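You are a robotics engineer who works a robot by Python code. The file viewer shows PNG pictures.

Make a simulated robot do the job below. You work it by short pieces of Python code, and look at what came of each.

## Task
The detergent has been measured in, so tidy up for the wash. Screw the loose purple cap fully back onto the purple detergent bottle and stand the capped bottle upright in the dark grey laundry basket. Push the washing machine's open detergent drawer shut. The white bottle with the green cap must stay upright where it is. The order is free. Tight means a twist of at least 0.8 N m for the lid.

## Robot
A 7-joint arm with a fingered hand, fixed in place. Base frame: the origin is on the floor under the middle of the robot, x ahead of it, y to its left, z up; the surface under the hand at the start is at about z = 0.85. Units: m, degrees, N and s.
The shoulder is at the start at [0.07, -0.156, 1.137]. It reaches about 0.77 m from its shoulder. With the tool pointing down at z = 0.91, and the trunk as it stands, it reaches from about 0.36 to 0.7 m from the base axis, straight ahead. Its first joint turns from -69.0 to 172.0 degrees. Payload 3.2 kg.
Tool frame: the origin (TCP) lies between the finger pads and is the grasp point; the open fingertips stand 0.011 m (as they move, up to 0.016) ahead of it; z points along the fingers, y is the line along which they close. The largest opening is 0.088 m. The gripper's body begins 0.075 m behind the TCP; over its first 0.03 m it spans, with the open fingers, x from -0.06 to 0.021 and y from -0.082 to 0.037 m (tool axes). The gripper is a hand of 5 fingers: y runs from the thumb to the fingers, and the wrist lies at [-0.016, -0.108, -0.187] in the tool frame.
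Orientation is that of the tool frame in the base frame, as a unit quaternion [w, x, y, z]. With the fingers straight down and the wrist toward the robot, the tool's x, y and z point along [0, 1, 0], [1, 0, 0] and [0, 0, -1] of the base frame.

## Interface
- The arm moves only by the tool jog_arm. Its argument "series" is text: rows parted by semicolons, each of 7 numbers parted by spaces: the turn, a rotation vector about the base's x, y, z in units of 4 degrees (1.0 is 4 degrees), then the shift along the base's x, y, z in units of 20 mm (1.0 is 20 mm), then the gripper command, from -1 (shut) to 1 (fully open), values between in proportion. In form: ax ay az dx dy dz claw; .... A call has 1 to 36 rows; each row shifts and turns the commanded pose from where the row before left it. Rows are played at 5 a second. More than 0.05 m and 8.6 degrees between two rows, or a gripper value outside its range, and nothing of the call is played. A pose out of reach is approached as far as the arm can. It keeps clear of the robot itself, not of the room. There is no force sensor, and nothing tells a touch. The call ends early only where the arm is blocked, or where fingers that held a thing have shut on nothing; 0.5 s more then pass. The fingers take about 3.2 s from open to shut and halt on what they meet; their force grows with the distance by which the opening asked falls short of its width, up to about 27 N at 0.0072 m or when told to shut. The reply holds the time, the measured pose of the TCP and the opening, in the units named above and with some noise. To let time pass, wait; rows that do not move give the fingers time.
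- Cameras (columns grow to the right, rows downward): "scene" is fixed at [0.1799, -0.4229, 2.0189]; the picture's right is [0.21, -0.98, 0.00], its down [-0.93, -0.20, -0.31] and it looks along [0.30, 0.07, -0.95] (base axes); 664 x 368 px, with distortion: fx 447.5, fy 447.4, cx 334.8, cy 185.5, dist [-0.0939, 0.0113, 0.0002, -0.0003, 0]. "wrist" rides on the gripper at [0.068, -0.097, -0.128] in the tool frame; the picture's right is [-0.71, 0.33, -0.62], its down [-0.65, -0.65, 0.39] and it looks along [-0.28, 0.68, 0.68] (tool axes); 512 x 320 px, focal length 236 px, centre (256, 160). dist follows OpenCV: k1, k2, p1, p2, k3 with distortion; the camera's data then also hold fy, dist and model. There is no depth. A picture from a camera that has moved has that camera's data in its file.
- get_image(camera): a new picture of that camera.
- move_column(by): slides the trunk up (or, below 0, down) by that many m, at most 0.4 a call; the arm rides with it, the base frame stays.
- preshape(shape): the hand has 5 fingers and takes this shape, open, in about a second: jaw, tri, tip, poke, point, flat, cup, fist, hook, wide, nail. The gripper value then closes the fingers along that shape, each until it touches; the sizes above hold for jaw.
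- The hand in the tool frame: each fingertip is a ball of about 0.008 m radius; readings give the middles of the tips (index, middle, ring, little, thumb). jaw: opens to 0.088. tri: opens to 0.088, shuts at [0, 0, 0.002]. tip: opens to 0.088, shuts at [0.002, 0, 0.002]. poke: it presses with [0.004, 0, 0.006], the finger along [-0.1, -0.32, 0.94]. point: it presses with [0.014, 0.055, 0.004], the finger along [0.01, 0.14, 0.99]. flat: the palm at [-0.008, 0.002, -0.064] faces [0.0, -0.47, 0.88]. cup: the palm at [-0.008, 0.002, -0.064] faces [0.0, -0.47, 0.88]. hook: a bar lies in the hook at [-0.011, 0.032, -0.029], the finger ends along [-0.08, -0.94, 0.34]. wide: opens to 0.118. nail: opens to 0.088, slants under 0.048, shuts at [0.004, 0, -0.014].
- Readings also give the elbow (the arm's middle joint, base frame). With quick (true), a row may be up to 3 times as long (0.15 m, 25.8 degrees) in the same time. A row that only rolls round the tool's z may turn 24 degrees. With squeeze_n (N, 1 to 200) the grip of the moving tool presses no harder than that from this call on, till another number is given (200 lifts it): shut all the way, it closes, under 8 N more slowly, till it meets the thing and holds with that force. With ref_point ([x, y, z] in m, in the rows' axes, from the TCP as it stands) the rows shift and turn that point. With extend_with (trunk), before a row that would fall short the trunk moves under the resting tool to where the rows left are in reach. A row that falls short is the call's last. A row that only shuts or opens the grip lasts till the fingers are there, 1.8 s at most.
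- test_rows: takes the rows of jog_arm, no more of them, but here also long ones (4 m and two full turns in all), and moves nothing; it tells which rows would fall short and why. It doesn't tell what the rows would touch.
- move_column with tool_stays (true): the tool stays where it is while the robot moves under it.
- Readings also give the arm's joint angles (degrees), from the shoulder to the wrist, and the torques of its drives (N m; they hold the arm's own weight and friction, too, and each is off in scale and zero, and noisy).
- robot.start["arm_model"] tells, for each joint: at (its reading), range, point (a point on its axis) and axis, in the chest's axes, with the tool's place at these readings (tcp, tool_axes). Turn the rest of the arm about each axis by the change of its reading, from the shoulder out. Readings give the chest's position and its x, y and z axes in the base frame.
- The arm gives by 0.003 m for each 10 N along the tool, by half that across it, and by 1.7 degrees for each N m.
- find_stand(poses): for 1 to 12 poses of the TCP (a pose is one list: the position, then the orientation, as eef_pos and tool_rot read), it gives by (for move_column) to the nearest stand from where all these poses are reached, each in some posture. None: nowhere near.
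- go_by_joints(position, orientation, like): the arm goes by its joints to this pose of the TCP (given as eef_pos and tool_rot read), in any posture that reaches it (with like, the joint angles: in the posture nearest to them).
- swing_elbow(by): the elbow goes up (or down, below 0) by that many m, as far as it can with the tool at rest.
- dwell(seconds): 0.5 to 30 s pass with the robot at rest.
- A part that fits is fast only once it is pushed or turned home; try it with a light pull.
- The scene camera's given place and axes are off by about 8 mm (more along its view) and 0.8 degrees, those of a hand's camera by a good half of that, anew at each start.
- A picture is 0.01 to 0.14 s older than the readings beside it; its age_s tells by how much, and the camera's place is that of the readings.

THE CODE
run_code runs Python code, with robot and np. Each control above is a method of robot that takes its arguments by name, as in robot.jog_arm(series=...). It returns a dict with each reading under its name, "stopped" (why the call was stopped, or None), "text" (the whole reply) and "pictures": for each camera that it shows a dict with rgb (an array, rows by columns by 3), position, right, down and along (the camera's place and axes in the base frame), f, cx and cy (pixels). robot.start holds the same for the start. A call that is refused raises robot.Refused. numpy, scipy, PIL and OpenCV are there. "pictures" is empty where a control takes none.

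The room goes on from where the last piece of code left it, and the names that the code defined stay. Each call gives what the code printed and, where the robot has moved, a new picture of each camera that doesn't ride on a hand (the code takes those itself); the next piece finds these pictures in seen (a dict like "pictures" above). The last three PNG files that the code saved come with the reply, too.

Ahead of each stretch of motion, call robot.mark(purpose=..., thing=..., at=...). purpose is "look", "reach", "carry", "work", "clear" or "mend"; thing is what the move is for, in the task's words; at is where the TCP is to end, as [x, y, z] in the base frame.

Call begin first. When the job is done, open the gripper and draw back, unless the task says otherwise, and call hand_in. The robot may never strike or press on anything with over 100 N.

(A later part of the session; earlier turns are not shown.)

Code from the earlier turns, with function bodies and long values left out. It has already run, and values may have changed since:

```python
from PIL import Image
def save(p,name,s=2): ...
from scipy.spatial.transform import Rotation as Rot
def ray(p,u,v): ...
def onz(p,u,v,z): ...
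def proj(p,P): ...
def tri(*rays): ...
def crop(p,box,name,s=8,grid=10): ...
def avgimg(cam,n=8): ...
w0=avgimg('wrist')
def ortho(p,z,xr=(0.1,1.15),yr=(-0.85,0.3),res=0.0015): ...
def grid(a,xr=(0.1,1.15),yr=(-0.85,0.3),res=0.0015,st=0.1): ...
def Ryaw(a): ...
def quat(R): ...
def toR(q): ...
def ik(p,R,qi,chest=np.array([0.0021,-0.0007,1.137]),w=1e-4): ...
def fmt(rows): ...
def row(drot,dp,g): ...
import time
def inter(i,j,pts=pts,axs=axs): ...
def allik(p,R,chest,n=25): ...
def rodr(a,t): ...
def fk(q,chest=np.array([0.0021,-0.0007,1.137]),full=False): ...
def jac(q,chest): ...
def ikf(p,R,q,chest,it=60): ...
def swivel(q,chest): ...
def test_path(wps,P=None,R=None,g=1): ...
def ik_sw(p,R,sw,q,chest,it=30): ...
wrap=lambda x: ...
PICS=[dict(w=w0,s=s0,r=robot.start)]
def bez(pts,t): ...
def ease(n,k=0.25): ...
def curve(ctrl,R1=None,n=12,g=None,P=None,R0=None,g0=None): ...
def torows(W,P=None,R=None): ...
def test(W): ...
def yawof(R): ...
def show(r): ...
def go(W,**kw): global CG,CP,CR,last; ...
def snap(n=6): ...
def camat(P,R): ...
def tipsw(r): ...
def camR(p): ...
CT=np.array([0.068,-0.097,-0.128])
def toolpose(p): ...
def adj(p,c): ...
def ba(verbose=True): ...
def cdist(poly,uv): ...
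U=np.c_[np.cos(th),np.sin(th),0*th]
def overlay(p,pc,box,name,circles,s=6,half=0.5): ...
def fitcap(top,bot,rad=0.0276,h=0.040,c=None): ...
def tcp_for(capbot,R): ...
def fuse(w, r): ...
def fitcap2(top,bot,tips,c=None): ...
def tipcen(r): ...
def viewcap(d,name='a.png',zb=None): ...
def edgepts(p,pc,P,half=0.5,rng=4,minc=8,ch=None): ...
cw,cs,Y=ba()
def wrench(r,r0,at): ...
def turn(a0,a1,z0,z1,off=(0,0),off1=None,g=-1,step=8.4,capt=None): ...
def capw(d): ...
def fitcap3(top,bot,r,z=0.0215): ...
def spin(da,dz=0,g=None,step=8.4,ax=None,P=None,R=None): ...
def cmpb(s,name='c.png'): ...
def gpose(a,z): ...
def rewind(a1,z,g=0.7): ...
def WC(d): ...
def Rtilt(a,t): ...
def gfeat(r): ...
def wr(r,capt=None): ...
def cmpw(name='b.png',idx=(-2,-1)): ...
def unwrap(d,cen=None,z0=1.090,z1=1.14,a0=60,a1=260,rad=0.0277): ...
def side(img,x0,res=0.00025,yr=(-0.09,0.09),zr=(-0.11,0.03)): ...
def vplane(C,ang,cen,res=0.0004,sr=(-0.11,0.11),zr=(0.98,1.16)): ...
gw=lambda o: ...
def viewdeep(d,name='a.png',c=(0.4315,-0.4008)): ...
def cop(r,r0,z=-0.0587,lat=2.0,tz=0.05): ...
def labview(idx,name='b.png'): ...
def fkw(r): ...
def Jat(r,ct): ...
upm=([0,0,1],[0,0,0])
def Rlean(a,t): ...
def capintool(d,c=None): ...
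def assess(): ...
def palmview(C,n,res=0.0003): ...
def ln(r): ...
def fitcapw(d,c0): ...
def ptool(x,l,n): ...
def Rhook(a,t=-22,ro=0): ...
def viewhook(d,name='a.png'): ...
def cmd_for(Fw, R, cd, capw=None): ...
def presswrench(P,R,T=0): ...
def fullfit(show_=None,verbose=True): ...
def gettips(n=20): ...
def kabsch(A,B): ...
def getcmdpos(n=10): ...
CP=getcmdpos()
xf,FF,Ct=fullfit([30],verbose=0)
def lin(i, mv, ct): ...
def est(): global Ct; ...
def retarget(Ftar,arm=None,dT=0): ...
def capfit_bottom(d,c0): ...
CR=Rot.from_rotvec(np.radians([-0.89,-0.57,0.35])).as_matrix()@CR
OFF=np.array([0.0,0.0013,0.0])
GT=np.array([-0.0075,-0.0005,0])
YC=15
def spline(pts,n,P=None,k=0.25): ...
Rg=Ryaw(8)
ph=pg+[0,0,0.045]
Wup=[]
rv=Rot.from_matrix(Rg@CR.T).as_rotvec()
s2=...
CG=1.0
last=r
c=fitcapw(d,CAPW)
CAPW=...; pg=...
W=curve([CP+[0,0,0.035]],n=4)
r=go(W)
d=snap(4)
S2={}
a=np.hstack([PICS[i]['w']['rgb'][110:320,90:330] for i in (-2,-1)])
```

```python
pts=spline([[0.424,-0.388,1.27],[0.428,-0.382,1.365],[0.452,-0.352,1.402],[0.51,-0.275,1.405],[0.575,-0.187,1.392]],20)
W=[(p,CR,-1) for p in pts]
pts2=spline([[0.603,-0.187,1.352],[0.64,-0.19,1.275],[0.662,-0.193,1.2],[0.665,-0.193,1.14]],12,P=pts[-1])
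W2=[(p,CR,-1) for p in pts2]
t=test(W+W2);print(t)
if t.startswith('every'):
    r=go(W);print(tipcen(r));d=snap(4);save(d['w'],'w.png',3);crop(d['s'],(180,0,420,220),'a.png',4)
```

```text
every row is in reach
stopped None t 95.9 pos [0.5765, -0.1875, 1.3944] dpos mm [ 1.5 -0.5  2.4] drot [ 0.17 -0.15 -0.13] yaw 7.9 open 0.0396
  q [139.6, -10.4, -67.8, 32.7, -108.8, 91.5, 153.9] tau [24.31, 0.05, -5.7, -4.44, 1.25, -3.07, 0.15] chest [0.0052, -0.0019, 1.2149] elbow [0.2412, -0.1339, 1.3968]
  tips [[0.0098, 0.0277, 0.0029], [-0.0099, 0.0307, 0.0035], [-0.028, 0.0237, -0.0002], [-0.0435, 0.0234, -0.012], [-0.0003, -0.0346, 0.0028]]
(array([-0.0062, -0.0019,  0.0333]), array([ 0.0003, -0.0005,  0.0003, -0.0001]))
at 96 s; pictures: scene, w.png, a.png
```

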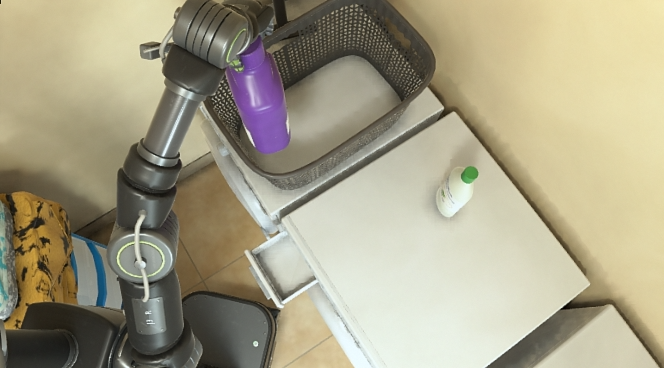

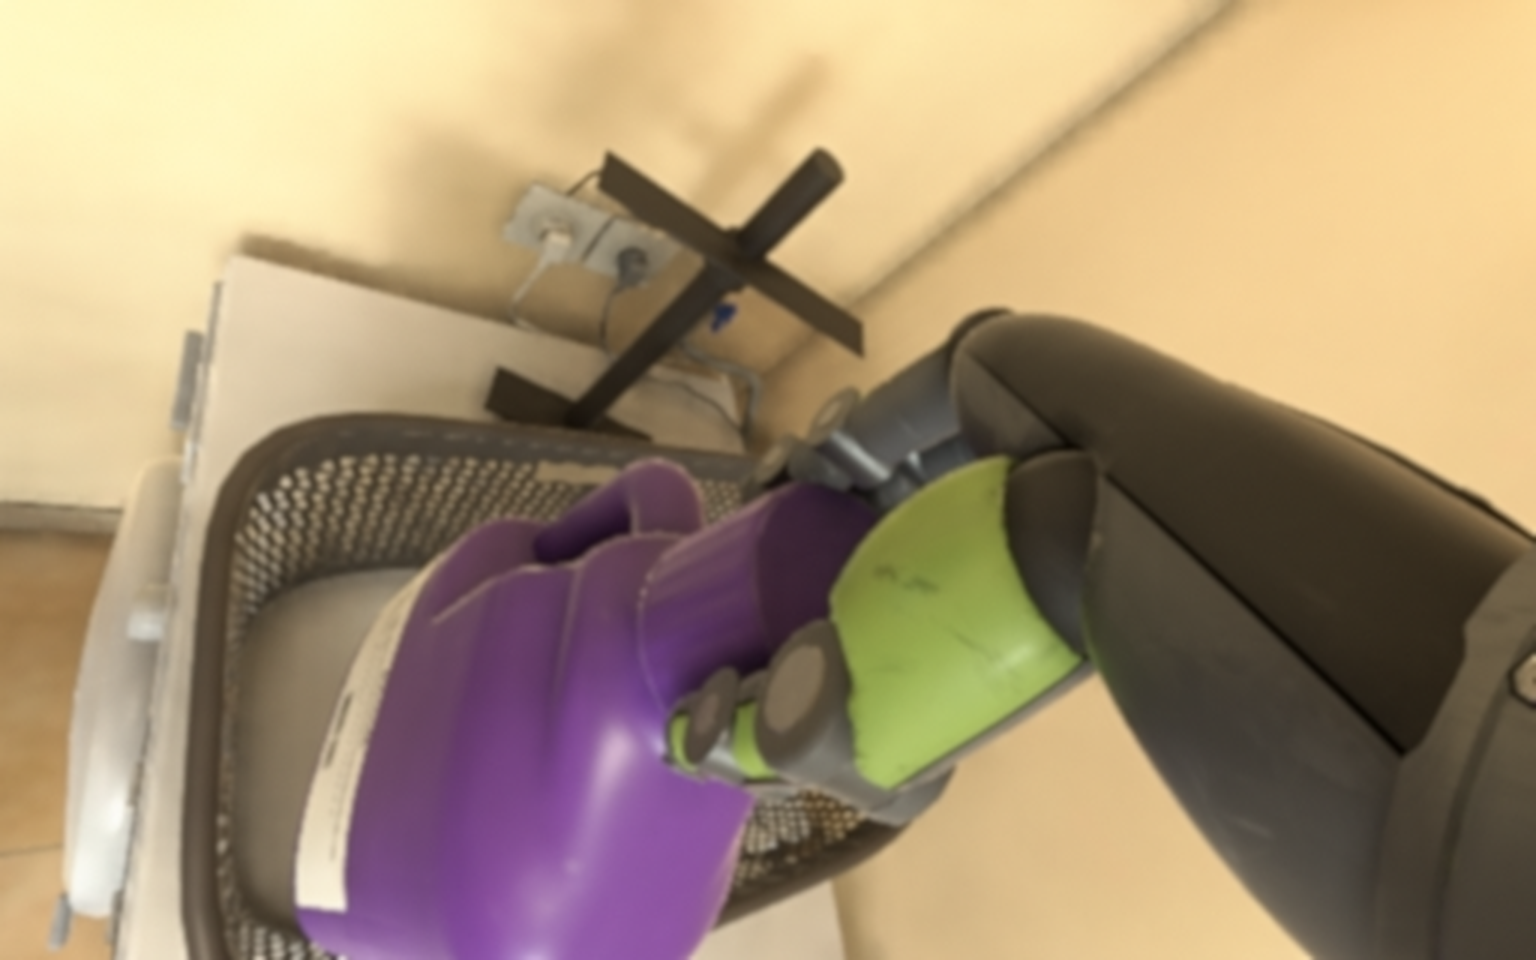

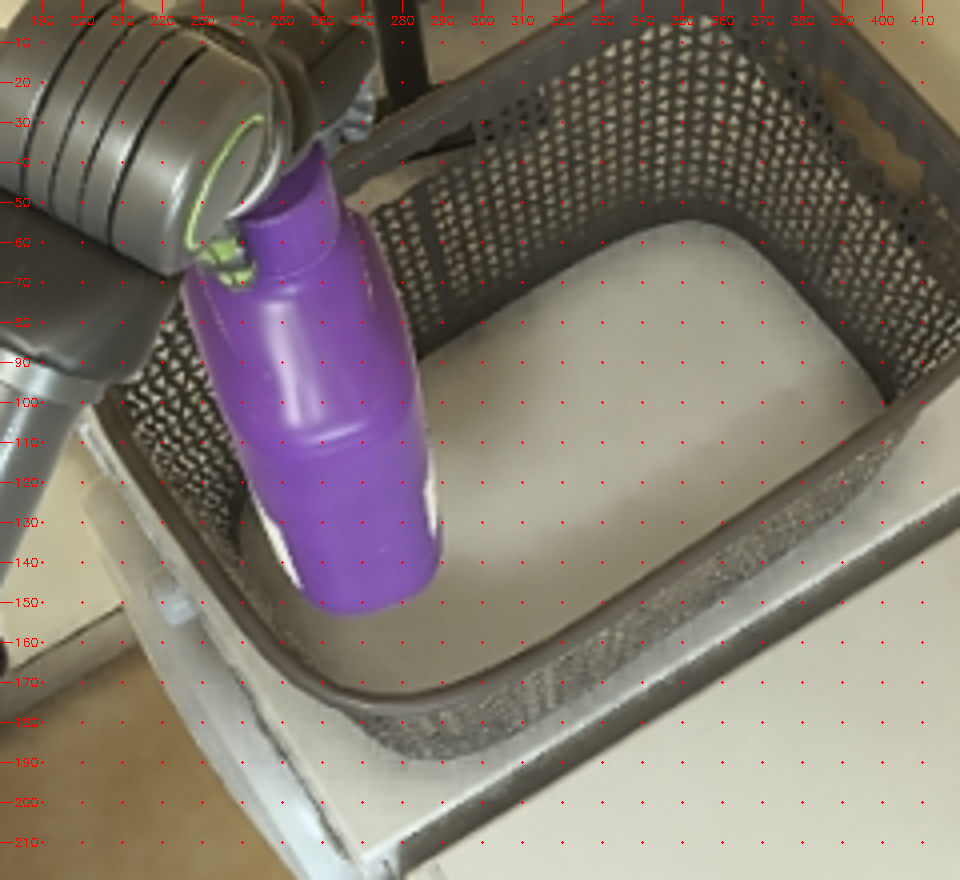

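```python
pts2=spline([[0.603,-0.187,1.352],[0.64,-0.19,1.275],[0.662,-0.193,1.2],[0.665,-0.193,1.134]],13)
W2=[(p,CR,-1) for p in pts2]+[(np.array([0.665,-0.193,z]),CR,-1) for z in (1.129,1.124,1.120,1.117)]
r=go(W2);print(tipcen(r),np.array(r['joint torques'])-((1+xf[5:12])*(gfeat(r)[:,:5]@xf[:5])+xf[12:19]),(13*Jat(r,[0,0,0])[2]).round(2))
d=snap(4);save(d['w'],'w.png',2);crop(d['s'],(180,0,420,220),'a.png',4)
```

```text
stopped None t 99.8 pos [0.6653, -0.1904, 1.122] dpos mm [0.3 2.6 5. ] drot [ 0.1  -0.24 -0.13] yaw 7.9 open 0.0391
  q [128.0, -15.2, -38.8, 63.0, -115.1, 49.5, 135.1] tau [22.32, 0.83, -7.76, -5.59, 0.76, -1.47, 0.12] chest [0.0025, -0.0011, 1.212] elbow [0.2751, -0.1089, 1.346]
  tips [[0.0098, 0.0277, 0.0029], [-0.0117, 0.0315, 0.0042], [-0.0292, 0.0235, -0.0006], [-0.0435, 0.0234, -0.012], [-0.0003, -0.0346, 0.0028]]
(array([-0.0068, -0.0016,  0.0336]), array([ 0.0001, -0.0001,  0.0001, -0.    ])) [ 5.4541  0.3595 -3.2347 -1.7141  0.3691 -0.8914  0.066 ] [ 7.69 -0.27 -2.36 -4.    0.93 -0.89  0.13]
at 100 s; pictures: scene, w.png, a.png
```

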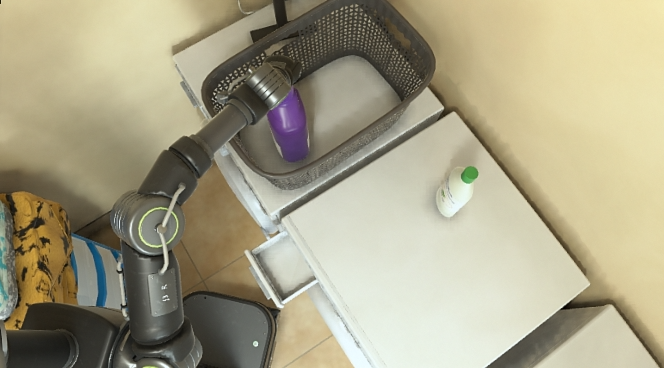

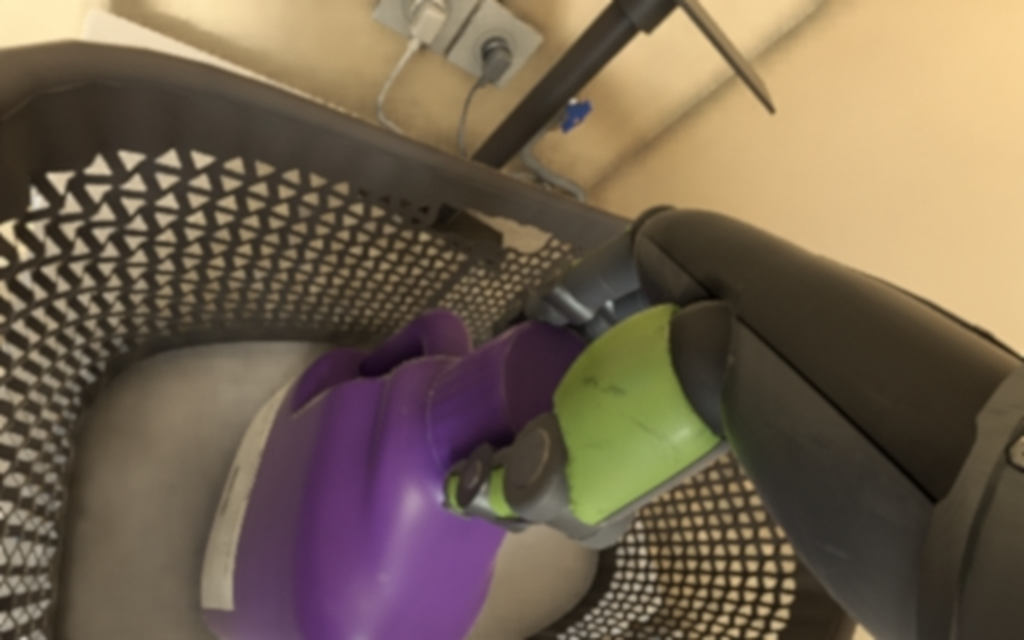

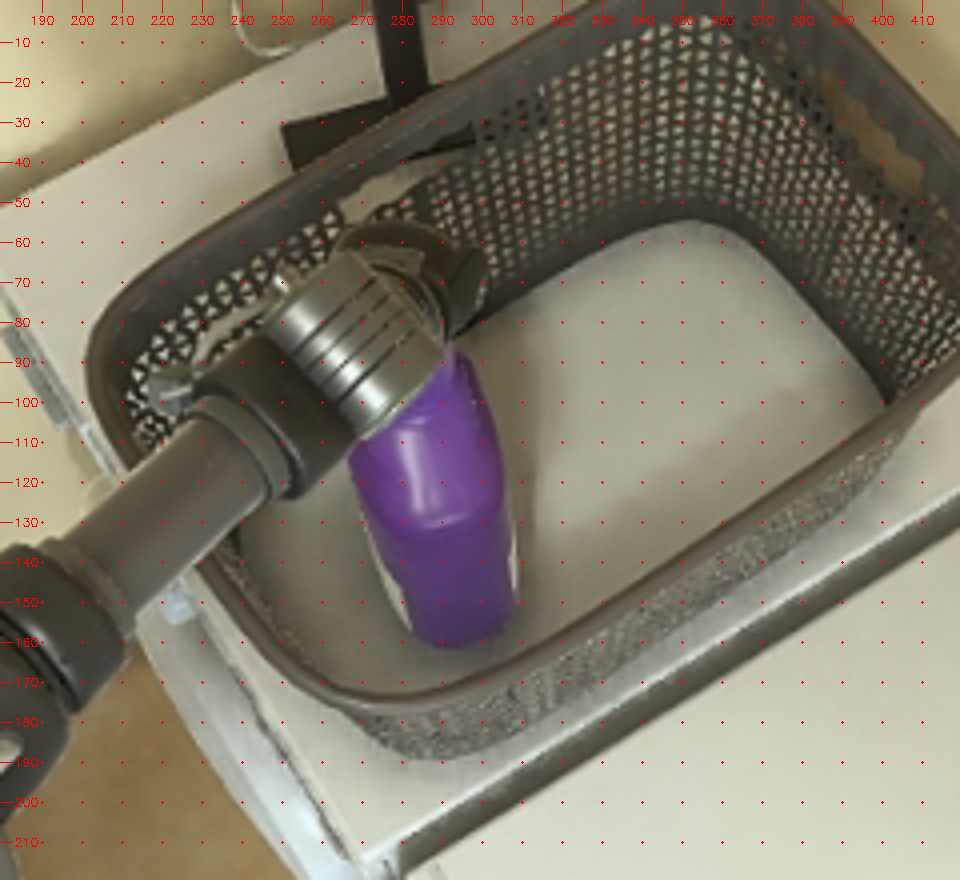

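```python
UU=np.array([1,-1,0])/2**.5;VV=np.array([1,1,0])/2**.5
uvz=lambda P:np.round([np.array(P)@UU,np.array(P)@VV,P[2]],4)
def onu(p,u,v,uu):
    o,d=ray(p,u,v);return o+d*(uu-o@UU)/(d@UU)
W4=WC(PICS[4]);SC=adj(PICS[-2]['s'],cs)
print('panel bottom',uvz(onu(W4,79.5,147.5,0.343)),'column',onz(W4,31,129,0.235),onz(W4,95,85,0.235))
for n,(u,v,z) in dict(h1=(248.5,267,0.79),h2=(267.5,299,0.79),f1=(243.5,251,0.8165),b1=(247.5,249,0.8165),f2=(278,308,0.817),m1=(287,233,.845),m2=(318,280,.845),m3=(281,218.3,.845)).items():print(n,uvz(onz(SC,u,v,z)))
crop(PICS[-2]['s'],(225,205,345,325),'a.png',8,5)
def Rpush(a,t): return Rot.from_rotvec(-VV*np.radians(t)).as_matrix()@Ryaw(a)   # t>0: fingers lean toward the drawer
TIPS=np.array([[0.0097,0.0505,-0.0009],[-0.0103,0.0518,0.004],[-0.0288,0.0513,-0.0007],[-0.0464,0.0463,-0.0196]])
def ppush(R,u,v=0.035,z=0.785):
    T=TIPS@R.T;k=np.argmax(T@UU);return UU*(u-0.008)+VV*v+[0,0,z]-T[k]
for a in (-45,-30,-15,0,15,30):
    for t in (-10,0,10):
        R=Rpush(a,t);ps_=ppush(R,0.30)
        w=[(CP+[0,0,0.06],CR),([0.45,-0.2,1.17],CR),([0.34,-0.21,1.05],Rpush((a+8)/2,t/2)),(ps_+[0.02,-0.01,0.13],R),(ps_,R),(ppush(R,0.38),R),(ppush(R,0.46),R)]
        print(a,t,ps_.round(3),test_path(w,CP,CR,1)[:190])
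```

```text
panel bottom [ 0.343  -0.0421  0.7336] column [-0.057  -0.1229  0.235 ] [-0.0924  0.1952  0.235 ]
h1 [0.3205 0.0912 0.79  ]
h2 [ 0.3199 -0.01    0.79  ]
f1 [0.3332 0.1299 0.8165]
b1 [0.345  0.1287 0.8165]
f2 [ 0.3334 -0.0479  0.817 ]
m1 [0.4563 0.1012 0.845 ]
m2 [ 0.4584 -0.0469  0.845 ]
m3 [0.4637 0.144  0.845 ]
-45 -10 [ 0.216 -0.126  0.793] would fall short: row 2, 3, 4, 5, 6, 7 (row 2: the arm would meet the robot's body; short by 0.053 m and 0.0 degrees; another posture of the arm reaches the last pose; with extend_with the r
-45 0 [ 0.202 -0.138  0.789] would fall short: row 2, 3, 4, 5, 6, 7 (row 2: the arm would meet the robot's body; short by 0.053 m and 0.0 degrees; another posture of the arm reaches the last pose; with extend_with the r
-45 10 [ 0.202 -0.138  0.78 ] would fall short: row 2, 3, 4, 5, 6, 7 (row 2: the arm would meet the robot's body; short by 0.053 m and 0.0 degrees; another posture of the arm reaches the last pose; with extend_with the r
-30 -10 [ 0.213 -0.117  0.776] would fall short: row 2, 3, 4, 5, 6, 7 (row 2: the arm would meet the robot's body; short by 0.053 m and 0.0 degrees; another posture of the arm reaches the last pose; with extend_with the r
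-30 0 [ 0.201 -0.131  0.784] would fall short: row 2, 3, 4, 5, 6, 7 (row 2: the arm would meet the robot's body; short by 0.053 m and 0.0 degrees; another posture of the arm reaches the last pose; with extend_with the r
-30 10 [ 0.202 -0.132  0.774] would fall short: row 2, 3, 4, 5, 6, 7 (row 2: the arm would meet the robot's body; short by 0.053 m and 0.0 degrees; another posture of the arm reaches the last pose; with extend_with the r
-15 -10 [ 0.197 -0.123  0.777] would fall short: row 2, 3, 4, 5, 6, 7 (row 2: the arm would meet the robot's body; short by 0.053 m and 0.0 degrees; another posture of the arm reaches the last pose; with extend_with the r
-15 0 [ 0.199 -0.125  0.765] would fall short: row 2, 3, 4, 5, 6, 7 (row 2: the arm would meet the robot's body; short by 0.053 m and 0.0 degrees; another posture of the arm reaches the last pose; with extend_with the r
-15 10 [ 0.202 -0.128  0.755] would fall short: row 2, 3, 4, 5, 6, 7 (row 2: the arm would meet the robot's body; short by 0.053 m and 0.0 degrees; another posture of the arm reaches the last pose; with extend_with the r
0 -10 [ 0.183 -0.134  0.777] would fall short: row 2, 3, 4, 5, 6, 7 (row 2: the arm would meet the robot's body; short by 0.053 m and 0.0 degrees; another posture of the arm reaches the last pose; with extend_with the r
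0 0 [ 0.185 -0.135  0.765] would fall short: row 2, 3, 4, 5, 6, 7 (row 2: the arm would meet the robot's body; short by 0.053 m and 0.0 degrees; another posture of the arm reaches the last pose; with extend_with the r
0 10 [ 0.188 -0.138  0.754] would fall short: row 2, 3, 4, 5, 6, 7 (row 2: the arm would meet the robot's body; short by 0.053 m and 0.0 degrees; another posture of the arm reaches the last pose; with extend_with the r
15 -10 [ 0.173 -0.147  0.777] would fall short: row 2, 3, 4, 5, 6, 7 (row 2: the arm would meet the robot's body; short by 0.053 m and 0.0 degrees; another posture of the arm reaches the last pose; with extend_with the r
15 0 [ 0.174 -0.149  0.765] would fall short: row 2, 3, 4, 5, 6, 7 (row 2: the arm would meet the robot's body; short by 0.053 m and 0.0 degrees; another posture of the arm reaches the last pose; with extend_with the r
15 10 [ 0.178 -0.152  0.755] would fall short: row 2, 3, 4, 5, 6, 7 (row 2: the arm would meet the robot's body; short by 0.053 m and 0.0 degrees; another posture of the arm reaches the last pose; with extend_with the r
30 -10 [ 0.166 -0.163  0.776] would fall short: row 2, 3, 4, 5, 6, 7 (row 2: the arm would meet the robot's body; short by 0.053 m and 0.0 degrees; another posture of the arm reaches the last pose; with extend_with the r
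30 0 [ 0.168 -0.165  0.765] would fall short: row 2, 3, 4, 5, 6, 7 (row 2: the arm would meet the robot's body; short by 0.053 m and 0.0 degrees; another posture of the arm reaches the last pose; with extend_with the r
30 10 [ 0.171 -0.168  0.756] would fall short: row 2, 3, 4, 5, 6, 7 (row 2: the arm would meet the robot's body; short by 0.053 m and 0.0 degrees; another posture of the arm reaches the last pose; with extend_with the r
at 100 s; pictures: scene, a.png
```

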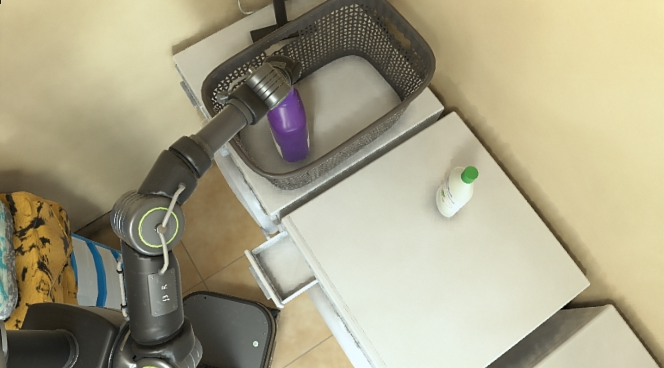

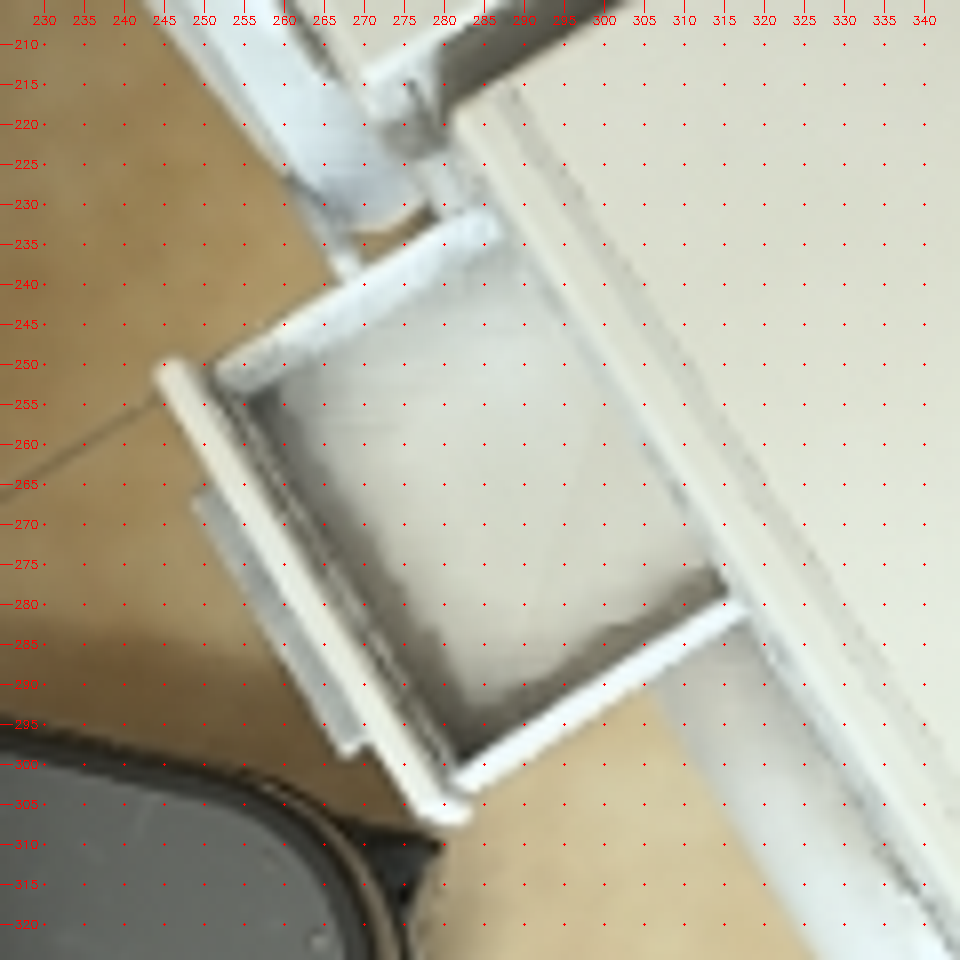

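```python
for a in (-30,0,15,30,45,60,90,120):
    for t in (-10,0,15,30):
        R=Rpush(a,t);ps_=ppush(R,0.30,v=0.01)
        w=[(CP+[0,0,0.06],CR),([0.5,-0.28,1.18],Ryaw(30)),([0.33,-0.31,1.02],Rpush((a+40)/2,t/2)),(ps_+[0.02,-0.03,0.10],R),(ps_,R),(ppush(R,0.38,v=0.01),R),(ppush(R,0.46,v=0.01),R)]
        print(a,t,ps_.round(3),test_path(w,CP,CR,1)[:200])
```

```text
-30 -10 [ 0.195 -0.134  0.776] would fall short: row 4, 5, 6, 7 (row 4: joint 4 at its end (1 is at the shoulder); short by 0.215 m and 32.0 degrees; another posture of the arm reaches the last pose; with extend_with the robot look
-30 0 [ 0.184 -0.149  0.784] would fall short: row 4, 5, 6, 7 (row 4: joint 4 at its end (1 is at the shoulder); short by 0.224 m and 35.0 degrees; another posture of the arm reaches the last pose; with extend_with the robot look
-30 15 [ 0.185 -0.15   0.77 ] would fall short: row 3, 4, 5, 6, 7 (row 3: joint 4 at its end (1 is at the shoulder); short by 0.032 m and 3.0 degrees; another posture of the arm reaches the last pose; with extend_with the robot lo
-30 30 [ 0.189 -0.154  0.756] would fall short: row 3, 4, 5, 6, 7 (row 3: joint 1, 4 at its end (1 is at the shoulder); short by 0.055 m and 7.0 degrees; another posture of the arm reaches the last pose; with extend_with the robot
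0 -10 [ 0.166 -0.151  0.777] would fall short: row 4, 5, 6 (row 4: joint 4 at its end (1 is at the shoulder); short by 0.186 m and 16.0 degrees; another posture of the arm reaches the last pose; with extend_with the robot looks f
0 0 [ 0.167 -0.153  0.765] would fall short: row 4, 5, 6, 7 (row 4: joint 4 at its end (1 is at the shoulder); short by 0.21 m and 17.0 degrees; another posture of the arm reaches the last pose; with extend_with the robot looks
0 15 [ 0.172 -0.158  0.749] would fall short: row 4, 5, 6, 7 (row 4: joint 4 at its end (1 is at the shoulder); short by 0.244 m and 21.0 degrees; another posture of the arm reaches the last pose; with extend_with the robot look
0 30 [ 0.168 -0.176  0.756] would fall short: row 3, 4, 5, 6, 7 (row 3: joint 4 at its end (1 is at the shoulder); short by 0.025 m and 2.0 degrees; another posture of the arm reaches the last pose; with extend_with the robot lo
15 -10 [ 0.155 -0.165  0.777] would fall short: row 4, 5, 6 (row 4: joint 4 at its end (1 is at the shoulder); short by 0.157 m and 9.0 degrees; another posture of the arm reaches the last pose; with extend_with the robot looks fo
15 0 [ 0.157 -0.167  0.765] would fall short: row 4, 5, 6 (row 4: joint 4 at its end (1 is at the shoulder); short by 0.188 m and 10.0 degrees; another posture of the arm reaches the last pose; with extend_with the robot looks f
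15 15 [ 0.162 -0.172  0.75 ] would fall short: row 4, 5, 6, 7 (row 4: joint 4 at its end (1 is at the shoulder); short by 0.226 m and 13.0 degrees; another posture of the arm reaches the last pose; with extend_with the robot look
15 30 [ 0.17  -0.179  0.736] would fall short: row 3, 4, 5, 6, 7 (row 3: joint 4 at its end (1 is at the shoulder); short by 0.005 m and 0.0 degrees; another posture of the arm reaches the last pose; with extend_with the robot lo
30 -10 [ 0.148 -0.181  0.776] would fall short: row 4, 5 (row 4: joint 4 at its end (1 is at the shoulder); short by 0.107 m and 3.0 degrees; another posture of the arm reaches the last pose; with extend_with the robot looks for a
30 0 [ 0.15  -0.182  0.765] would fall short: row 4, 5 (row 4: joint 4 at its end (1 is at the shoulder); short by 0.154 m and 3.0 degrees; another posture of the arm reaches the last pose; with extend_with the robot looks for a
30 15 [ 0.155 -0.187  0.751] would fall short: row 4, 5, 6 (row 4: joint 4 at its end (1 is at the shoulder); short by 0.198 m and 7.0 degrees; another posture of the arm reaches the last pose; with extend_with the robot looks fo
30 30 [ 0.163 -0.195  0.74 ] would fall short: row 4, 5, 6, 7 (row 4: joint 4 at its end (1 is at the shoulder); short by 0.234 m and 15.0 degrees; another posture of the arm reaches the last pose; with extend_with the robot look
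45 -10 [ 0.146 -0.197  0.774] every row is in reach
45 0 [ 0.148 -0.199  0.765] would fall short: row 4 (row 4: joint 4 at its end (1 is at the shoulder); short by 0.071 m and 0.0 degrees; another posture of the arm reaches the last pose; with extend_with the robot looks for a pl
45 15 [ 0.153 -0.204  0.754] would fall short: row 4, 5 (row 4: joint 4 at its end (1 is at the shoulder); short by 0.162 m and 6.0 degrees; another posture of the arm reaches the last pose; with extend_with the robot looks for a
45 30 [ 0.159 -0.211  0.745] would fall short: row 4, 5, 6 (row 4: joint 4 at its end (1 is at the shoulder); short by 0.205 m and 13.0 degrees; another posture of the arm reaches the last pose; with extend_with the robot looks f
60 -10 [ 0.148 -0.214  0.771] every row is in reach
60 0 [ 0.15  -0.216  0.765] every row is in reach
60 15 [ 0.155 -0.221  0.758] would fall short: row 4 (row 4: joint 4 at its end (1 is at the shoulder); short by 0.081 m and 4.0 degrees; another posture of the arm reaches the last pose; with extend_with the robot looks for a pl
60 30 [ 0.16  -0.226  0.752] would fall short: row 4, 5 (row 4: joint 4 at its end (1 is at the shoulder); short by 0.17 m and 13.0 degrees; another posture of the arm reaches the last pose; with extend_with the robot looks for a
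90 -10 [ 0.165 -0.243  0.766] every row is in reach
90 0 [ 0.167 -0.246  0.765] every row is in reach
90 15 [ 0.171 -0.249  0.766] every row is in reach
90 30 [ 0.174 -0.253  0.768] would fall short: row 4, 5 (row 4: joint 4 at its end (1 is at the shoulder); short by 0.068 m and 10.0 degrees; another posture of the arm reaches the last pose; with extend_with the robot looks for 
120 -10 [ 0.194 -0.26   0.76 ] every row is in reach
120 0 [ 0.197 -0.263  0.765] every row is in reach
120 15 [ 0.199 -0.265  0.775] every row is in reach
120 30 [ 0.211 -0.254  0.805] would fall short: row 4, 5 (row 4: joint 4 at its end (1 is at the shoulder); short by 0.015 m and 4.0 degrees; another posture of the arm reaches the last pose; with extend_with the robot looks for a
at 100 s; pictures: scene
```

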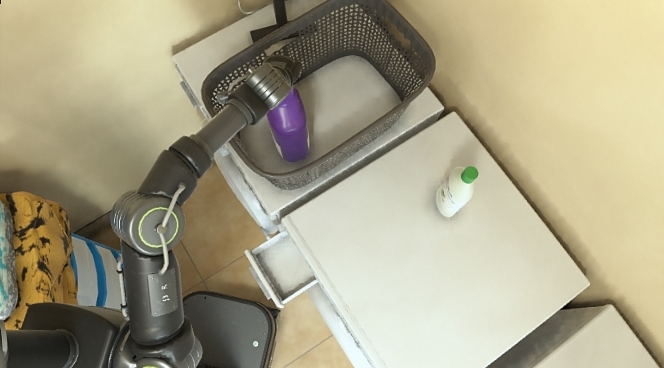

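```python
W39=WC(PICS[39]);W0_=WC(dict(w=w0,r=robot.start));W35=WC(PICS[35]);SC0=adj(s2,cs)
def cr_(p,box,s):
    crop(p,box,'t.png',s,5);return np.array(Image.open('t.png'))
Image.fromarray(np.hstack([cr_(s2,(165,50,215,120),10),cr_(PICS[39]['w'],(45,80,95,150),10),cr_(PICS[35]['w'],(5,0,55,70),10)])).save('a.png')
import os;os.remove('t.png')
TH=np.array([0.0004,-0.0534,0.0019]);RP=Rpush(122,15)
def tpush(u,v=0.04,z=0.795,R=RP): return UU*(u-0.008)+VV*v+[0,0,z]-R@TH
pst=tpush(0.298);print(pst)
P1=np.array([0.665,-0.193,1.115])
pts=spline([[0.66,-0.193,1.165],[0.59,-0.215,1.19],[0.45,-0.28,1.165],[0.32,-0.285,1.03],pst+[0.03,-0.045,0.12],pst+[0.002,-0.006,0.05]],24,P=P1,k=0.2)
n=len(pts);sr=np.clip((np.arange(n)-1)/(n-5),0,1);sr=0.5*sr+0.5*(3*sr**2-2*sr**3)
WD=[(p,Rpush(8+114*s,15*s**3),1) for p,s in zip(pts,sr)]
print(np.round(np.linalg.norm(np.array(torows(WD))[:,:3],axis=1)*4,1),np.round(np.linalg.norm(np.array(torows(WD))[:,3:6],axis=1)*20))
print(test(WD+[(tpush(u),RP,1) for u in (0.298,0.34,0.38,0.42,0.46)]))
for p,R,g in WD[::2]:print(uvz(p+R@TH),uvz(p+R@TIPS[1]),uvz(p+R@CT),(p+R@[-0.016,-0.108,-0.187]).round(3))
```

```text
Traceback (most recent call last):
  File "code81", line 2, in <module>
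    W39=WC(PICS[39]);W0_=WC(dict(w=w0,r=robot.start));W35=WC(PICS[35]);SC0=adj(s2,cs)
                                                                           ~~~^^^^^^^
  File "code16", line 11, in adj
    q=dict(p);R=camR(p);q['position']=p['position']+R@c[:3];R=R@Rot.from_rotvec(c[3:6]).as_matrix()
TypeError: 'numpy.float64' object is not iterable
at 100 s; pictures: none, as the robot has not moved
```

```python
sB=PICS[2]['s'];SC0=adj(sB,cs)
def cr_(p,box,s):
    crop(p,box,'t.png',s,5);return np.array(Image.open('t.png'))
Image.fromarray(np.hstack([cr_(sB,(165,50,215,120),10),cr_(PICS[39]['w'],(45,80,95,150),10),cr_(PICS[35]['w'],(5,0,55,70),10)])).save('a.png')
import os;os.remove('t.png')
TH=np.array([0.0004,-0.0534,0.0019]);RP=Rpush(122,15)
def tpush(u,v=0.04,z=0.795,R=RP): return UU*(u-0.008)+VV*v+[0,0,z]-R@TH
pst=tpush(0.298);print(pst)
P1=np.array([0.665,-0.193,1.115])
pts=spline([[0.66,-0.193,1.165],[0.59,-0.215,1.19],[0.45,-0.28,1.165],[0.32,-0.285,1.03],pst+[0.03,-0.045,0.12],pst+[0.002,-0.006,0.05]],24,P=P1,k=0.2)
n=len(pts);sr=np.clip((np.arange(n)-1)/(n-5),0,1);sr=0.5*sr+0.5*(3*sr**2-2*sr**3)
WD=[(p,Rpush(8+114*s,15*s**3),1) for p,s in zip(pts,sr)]
print(np.round(np.linalg.norm(np.array(torows(WD))[:,:3],axis=1)*4,1),np.round(np.linalg.norm(np.array(torows(WD))[:,3:6],axis=1)*20))
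print(test(WD+[(tpush(u),RP,1) for u in (0.298,0.34,0.38,0.42,0.46)]))
for p,R,g in WD[::2]:print(uvz(p+R@TH),uvz(p+R@TIPS[1]),uvz(p+R@CT),(p+R@[-0.016,-0.108,-0.187]).round(3))
```

```text
[ 0.2063 -0.1322  0.7834]
[0.  0.  3.5 4.3 5.1 5.7 6.2 6.7 7.1 7.3 7.5 7.5 7.5 7.4 7.2 6.9 6.5 5.9
 5.3 4.6 3.7 0.  0.  0. ] [ 6. 18. 21. 20. 42. 39. 40. 40. 37. 32. 35. 40. 41. 40. 35. 34. 39. 41.
 41. 36. 29. 22. 15.  6.]
every row is in reach
[0.5742 0.2913 1.1208] [0.646  0.3689 1.1187] [0.4939 0.2971 1.2507] [ 0.56  -0.224  1.31 ]
[0.5741 0.2867 1.1589] [0.6412 0.3685 1.1568] [0.4937 0.2878 1.2888] [ 0.558 -0.23   1.348]
[0.5563 0.236  1.186 ] [0.6092 0.3276 1.1839] [0.4768 0.224  1.3159] [ 0.515 -0.261  1.375]
[0.5395 0.1586 1.1841] [0.5722 0.2591 1.1821] [0.4638 0.1303 1.3138] [ 0.456 -0.312  1.373]
[0.5289 0.0847 1.1695] [0.5368 0.1902 1.1675] [0.4611 0.0393 1.2987] [ 0.407 -0.364  1.359]
[0.5053 0.0402 1.14  ] [0.4862 0.1442 1.1374] [ 0.4492 -0.0206  1.2684] [ 0.37  -0.381  1.33 ]
[0.4817 0.0062 1.0807] [0.4365 0.1017 1.076 ] [ 0.4392 -0.0661  1.2084] [ 0.34  -0.386  1.272]
[ 0.4602 -0.017   1.0232] [0.3931 0.0643 1.0144] [ 0.4311 -0.0958  1.1509] [ 0.317 -0.378  1.216]
[ 0.4152 -0.0072  0.9766] [0.3324 0.0569 0.9616] [ 0.3971 -0.0876  1.1052] [ 0.296 -0.327  1.172]
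[0.3574 0.0191 0.9291] [0.2654 0.0664 0.9072] [ 0.3465 -0.0596  1.0597] [ 0.275 -0.253  1.126]
[0.3186 0.0332 0.8819] [0.2224 0.0673 0.854 ] [ 0.3113 -0.0425  1.0145] [ 0.256 -0.203  1.079]
[0.2988 0.0366 0.8503] [0.2026 0.0707 0.8224] [ 0.2915 -0.0391  0.9829] [ 0.244 -0.187  1.048]
at 100 s; pictures: scene, a.png
```

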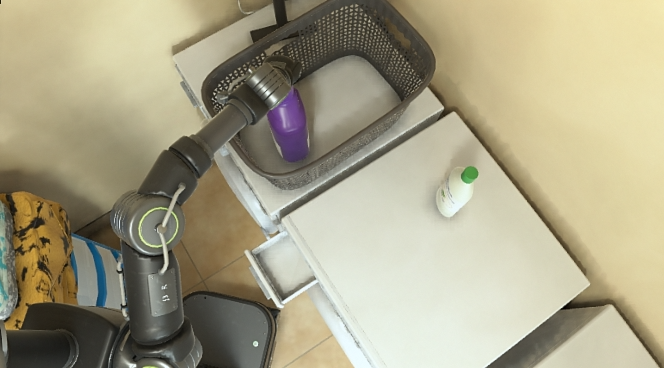

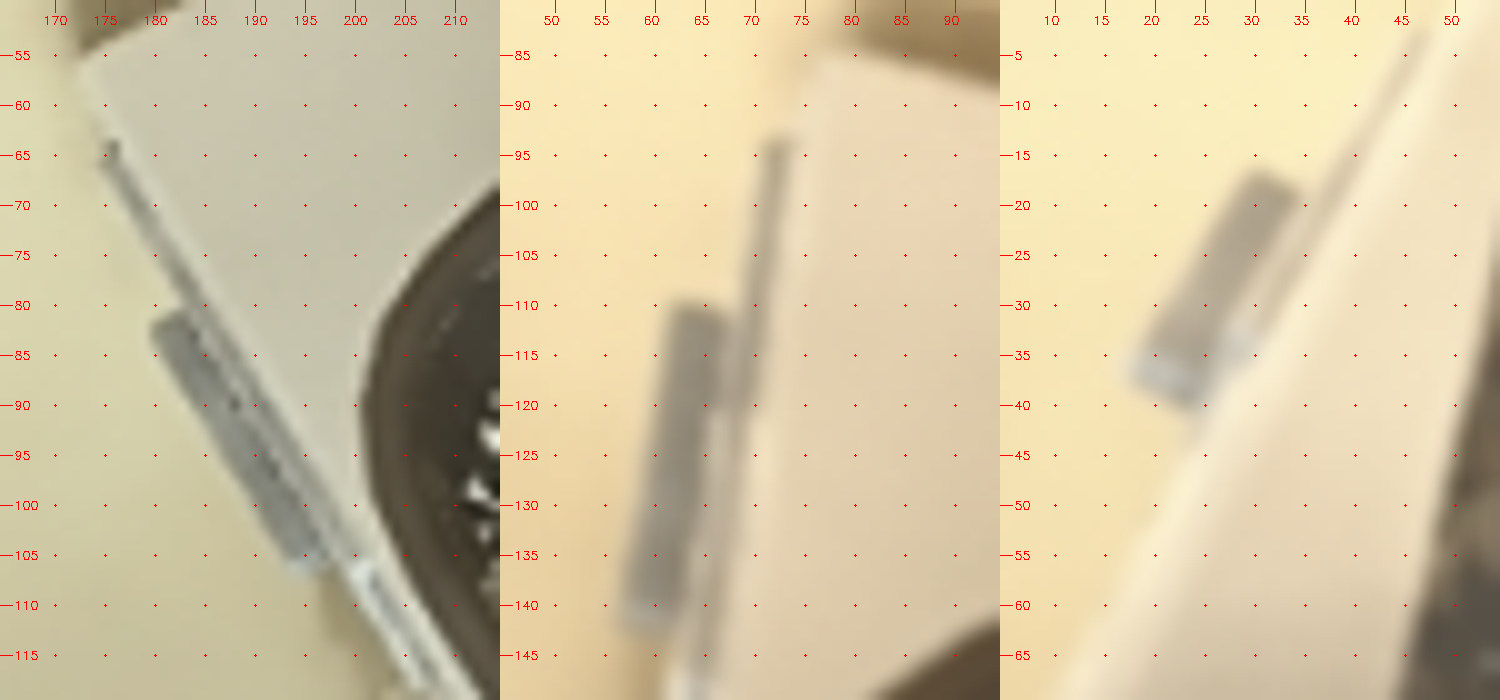

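```python
print(CP,CG)
for w in WD: print(np.round(w[0],3), np.round(uvz(w[0]),3), w[2])
print(tpush(0.298), uvz(tpush(0.298)))
print(last['text'])
```

```text
[ 0.665 -0.193  1.117] -1
[ 0.665 -0.193  1.123] [0.607 0.334 1.123] 1
[ 0.664 -0.193  1.14 ] [0.606 0.333 1.14 ] 1
[ 0.661 -0.193  1.161] [0.604 0.331 1.161] 1
[ 0.648 -0.196  1.176] [0.597 0.32  1.176] 1
[ 0.61  -0.208  1.188] [0.579 0.285 1.188] 1
[ 0.574 -0.222  1.19 ] [0.562 0.249 1.19 ] 1
[ 0.539 -0.241  1.186] [0.551 0.211 1.186] 1
[ 0.504 -0.261  1.18 ] [0.541 0.172 1.18 ] 1
[ 0.471 -0.276  1.171] [0.528 0.138 1.171] 1
[ 0.441 -0.281  1.161] [0.51  0.113 1.161] 1
[ 0.412 -0.282  1.142] [0.491 0.092 1.142] 1
[ 0.384 -0.284  1.113] [0.472 0.071 1.113] 1
[ 0.358 -0.284  1.081] [0.454 0.052 1.081] 1
[ 0.334 -0.285  1.049] [0.438 0.035 1.049] 1
[ 0.313 -0.284  1.021] [0.422 0.021 1.021] 1
[ 0.294 -0.271  0.996] [0.4   0.016 0.996] 1
[ 0.277 -0.247  0.972] [0.37  0.021 0.972] 1
[ 0.26  -0.218  0.947] [0.338 0.03  0.947] 1
[ 0.245 -0.191  0.921] [0.308 0.038 0.92 ] 1
[ 0.232 -0.171  0.894] [0.285 0.043 0.894] 1
[ 0.222 -0.157  0.87 ] [0.268 0.046 0.87 ] 1
[ 0.215 -0.147  0.852] [0.256 0.048 0.852] 1
[ 0.21  -0.141  0.839] [0.248 0.049 0.839] 1
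[ 0.208 -0.138  0.833] [0.245 0.05  0.833] 1
[ 0.2063 -0.1322  0.7834] [0.2393 0.0524 0.7834]
time_s: 99.8
eef_pos: [0.6653, -0.1904, 1.122]
tool_rot: [0.001, 0.657, 0.754, 0.002]
opening: 0.0391
shape: jaw
fingertips: [[0.0098, 0.0277, 0.0029], [-0.0117, 0.0315, 0.0042], [-0.0292, 0.0235, -0.0006], [-0.0435, 0.0234, -0.012], [-0.0003, -0.0346, 0.0028]]
joint angles: [128.0, -15.2, -38.8, 63.0, -115.1, 49.5, 135.1]
joint torques: [22.32, 0.83, -7.76, -5.59, 0.76, -1.47, 0.12]
elbow: [0.2751, -0.1089, 1.346]
joints allow a turn about the tool's z of: [10.0, -30.0]
trunk travel left (down, up): [-0.838, 0.002]
chest position: [0.0025, -0.0011, 1.212]
chest axes: [[1.0, 0.0001, -0.0031], [-0.0001, 1.0, 0.001], [0.0031, -0.001, 1.0]]
at 100 s; pictures: none, as the robot has not moved
```

```python
robot.mark(purpose='clear',thing='purple detergent bottle',at=[0.661,-0.193,1.161])
P1=np.array([0.665,-0.193,1.115])
r=go([(P1,CR,-1),(P1,CR,1)])
d=snap(4)
save(d['s'],'s.png',2); save(d['w'],'w.png',2)
```

```text
stopped None t 102.4 pos [0.665, -0.1918, 1.1171] dpos mm [0.  1.2 2.1] drot [ 0.09 -0.08 -0.13] yaw 7.9 open 0.0867
  q [127.1, -14.9, -38.8, 62.6, -114.9, 49.2, 134.9] tau [17.13, 0.72, -4.78, -3.77, 0.52, -0.87, 0.02] chest [0.0023, -0.0016, 1.2119] elbow [0.2782, -0.1056, 1.3408]
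  tips [[0.0086, 0.0502, -0.0006], [-0.0097, 0.052, 0.0042], [-0.0285, 0.0471, -0.0008], [-0.0458, 0.047, -0.019], [0.0009, -0.0532, 0.0022]]
at 102 s; pictures: scene, s.png, w.png
```

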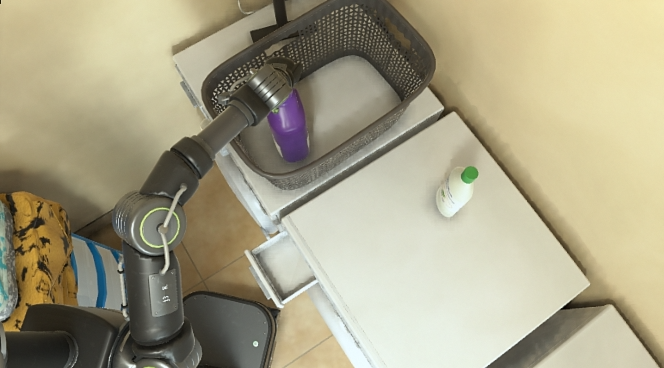

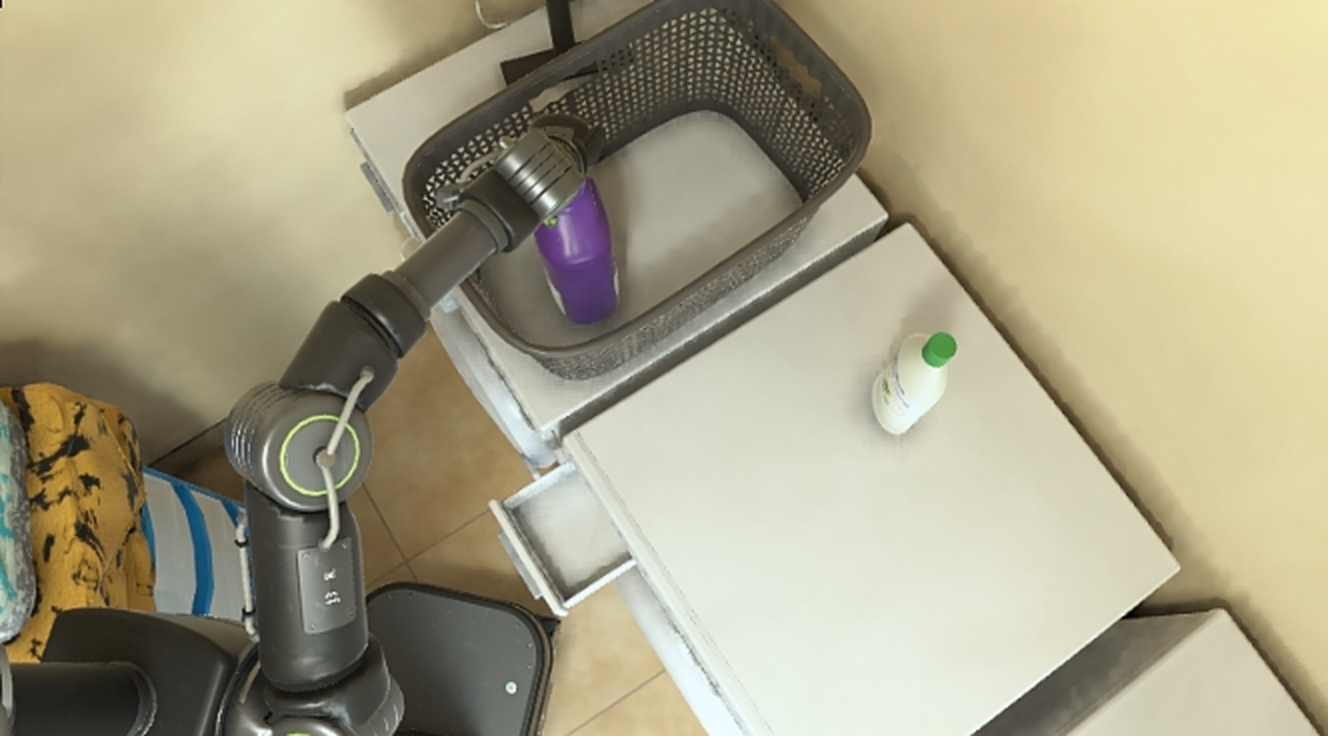

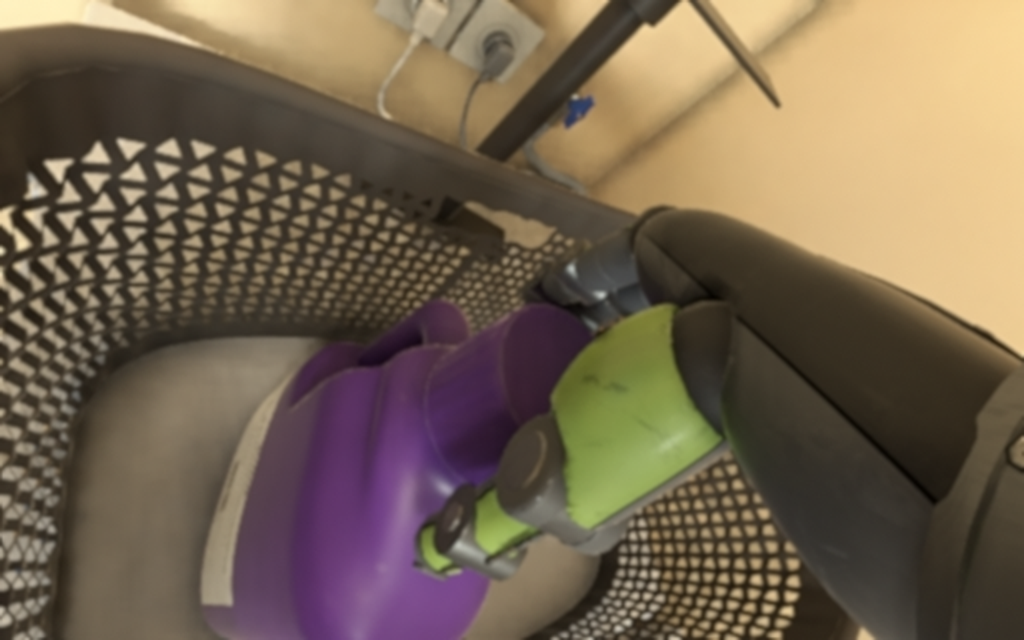

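```python
print(test(WD))
robot.mark(purpose='reach',thing='detergent drawer',at=[float(x) for x in np.round(tpush(0.298),3)])
r=go(WD)
d=snap(6)
save(d['s'],'s.png',2); save(d['w'],'w.png',2)
```

```text
every row is in reach
stopped None t 108.2 pos [0.2082, -0.1373, 0.8328] dpos mm [-0.1  0.9 -0.6] drot [ 0.45  0.23 -0.38] yaw 121.2 open 0.0867
  q [129.6, 18.3, -4.5, 140.6, -102.8, 9.6, -37.1] tau [8.1, -0.87, 1.17, 0.78, -0.08, 0.73, 0.11] chest [-0.0004, -0.0018, 1.2106] elbow [0.2668, -0.2354, 1.3411]
  tips [[0.0086, 0.0502, -0.0006], [-0.0097, 0.052, 0.0042], [-0.0285, 0.0471, -0.0008], [-0.0458, 0.047, -0.019], [0.0009, -0.0532, 0.0022]]
at 108 s; pictures: scene, s.png, w.png
```

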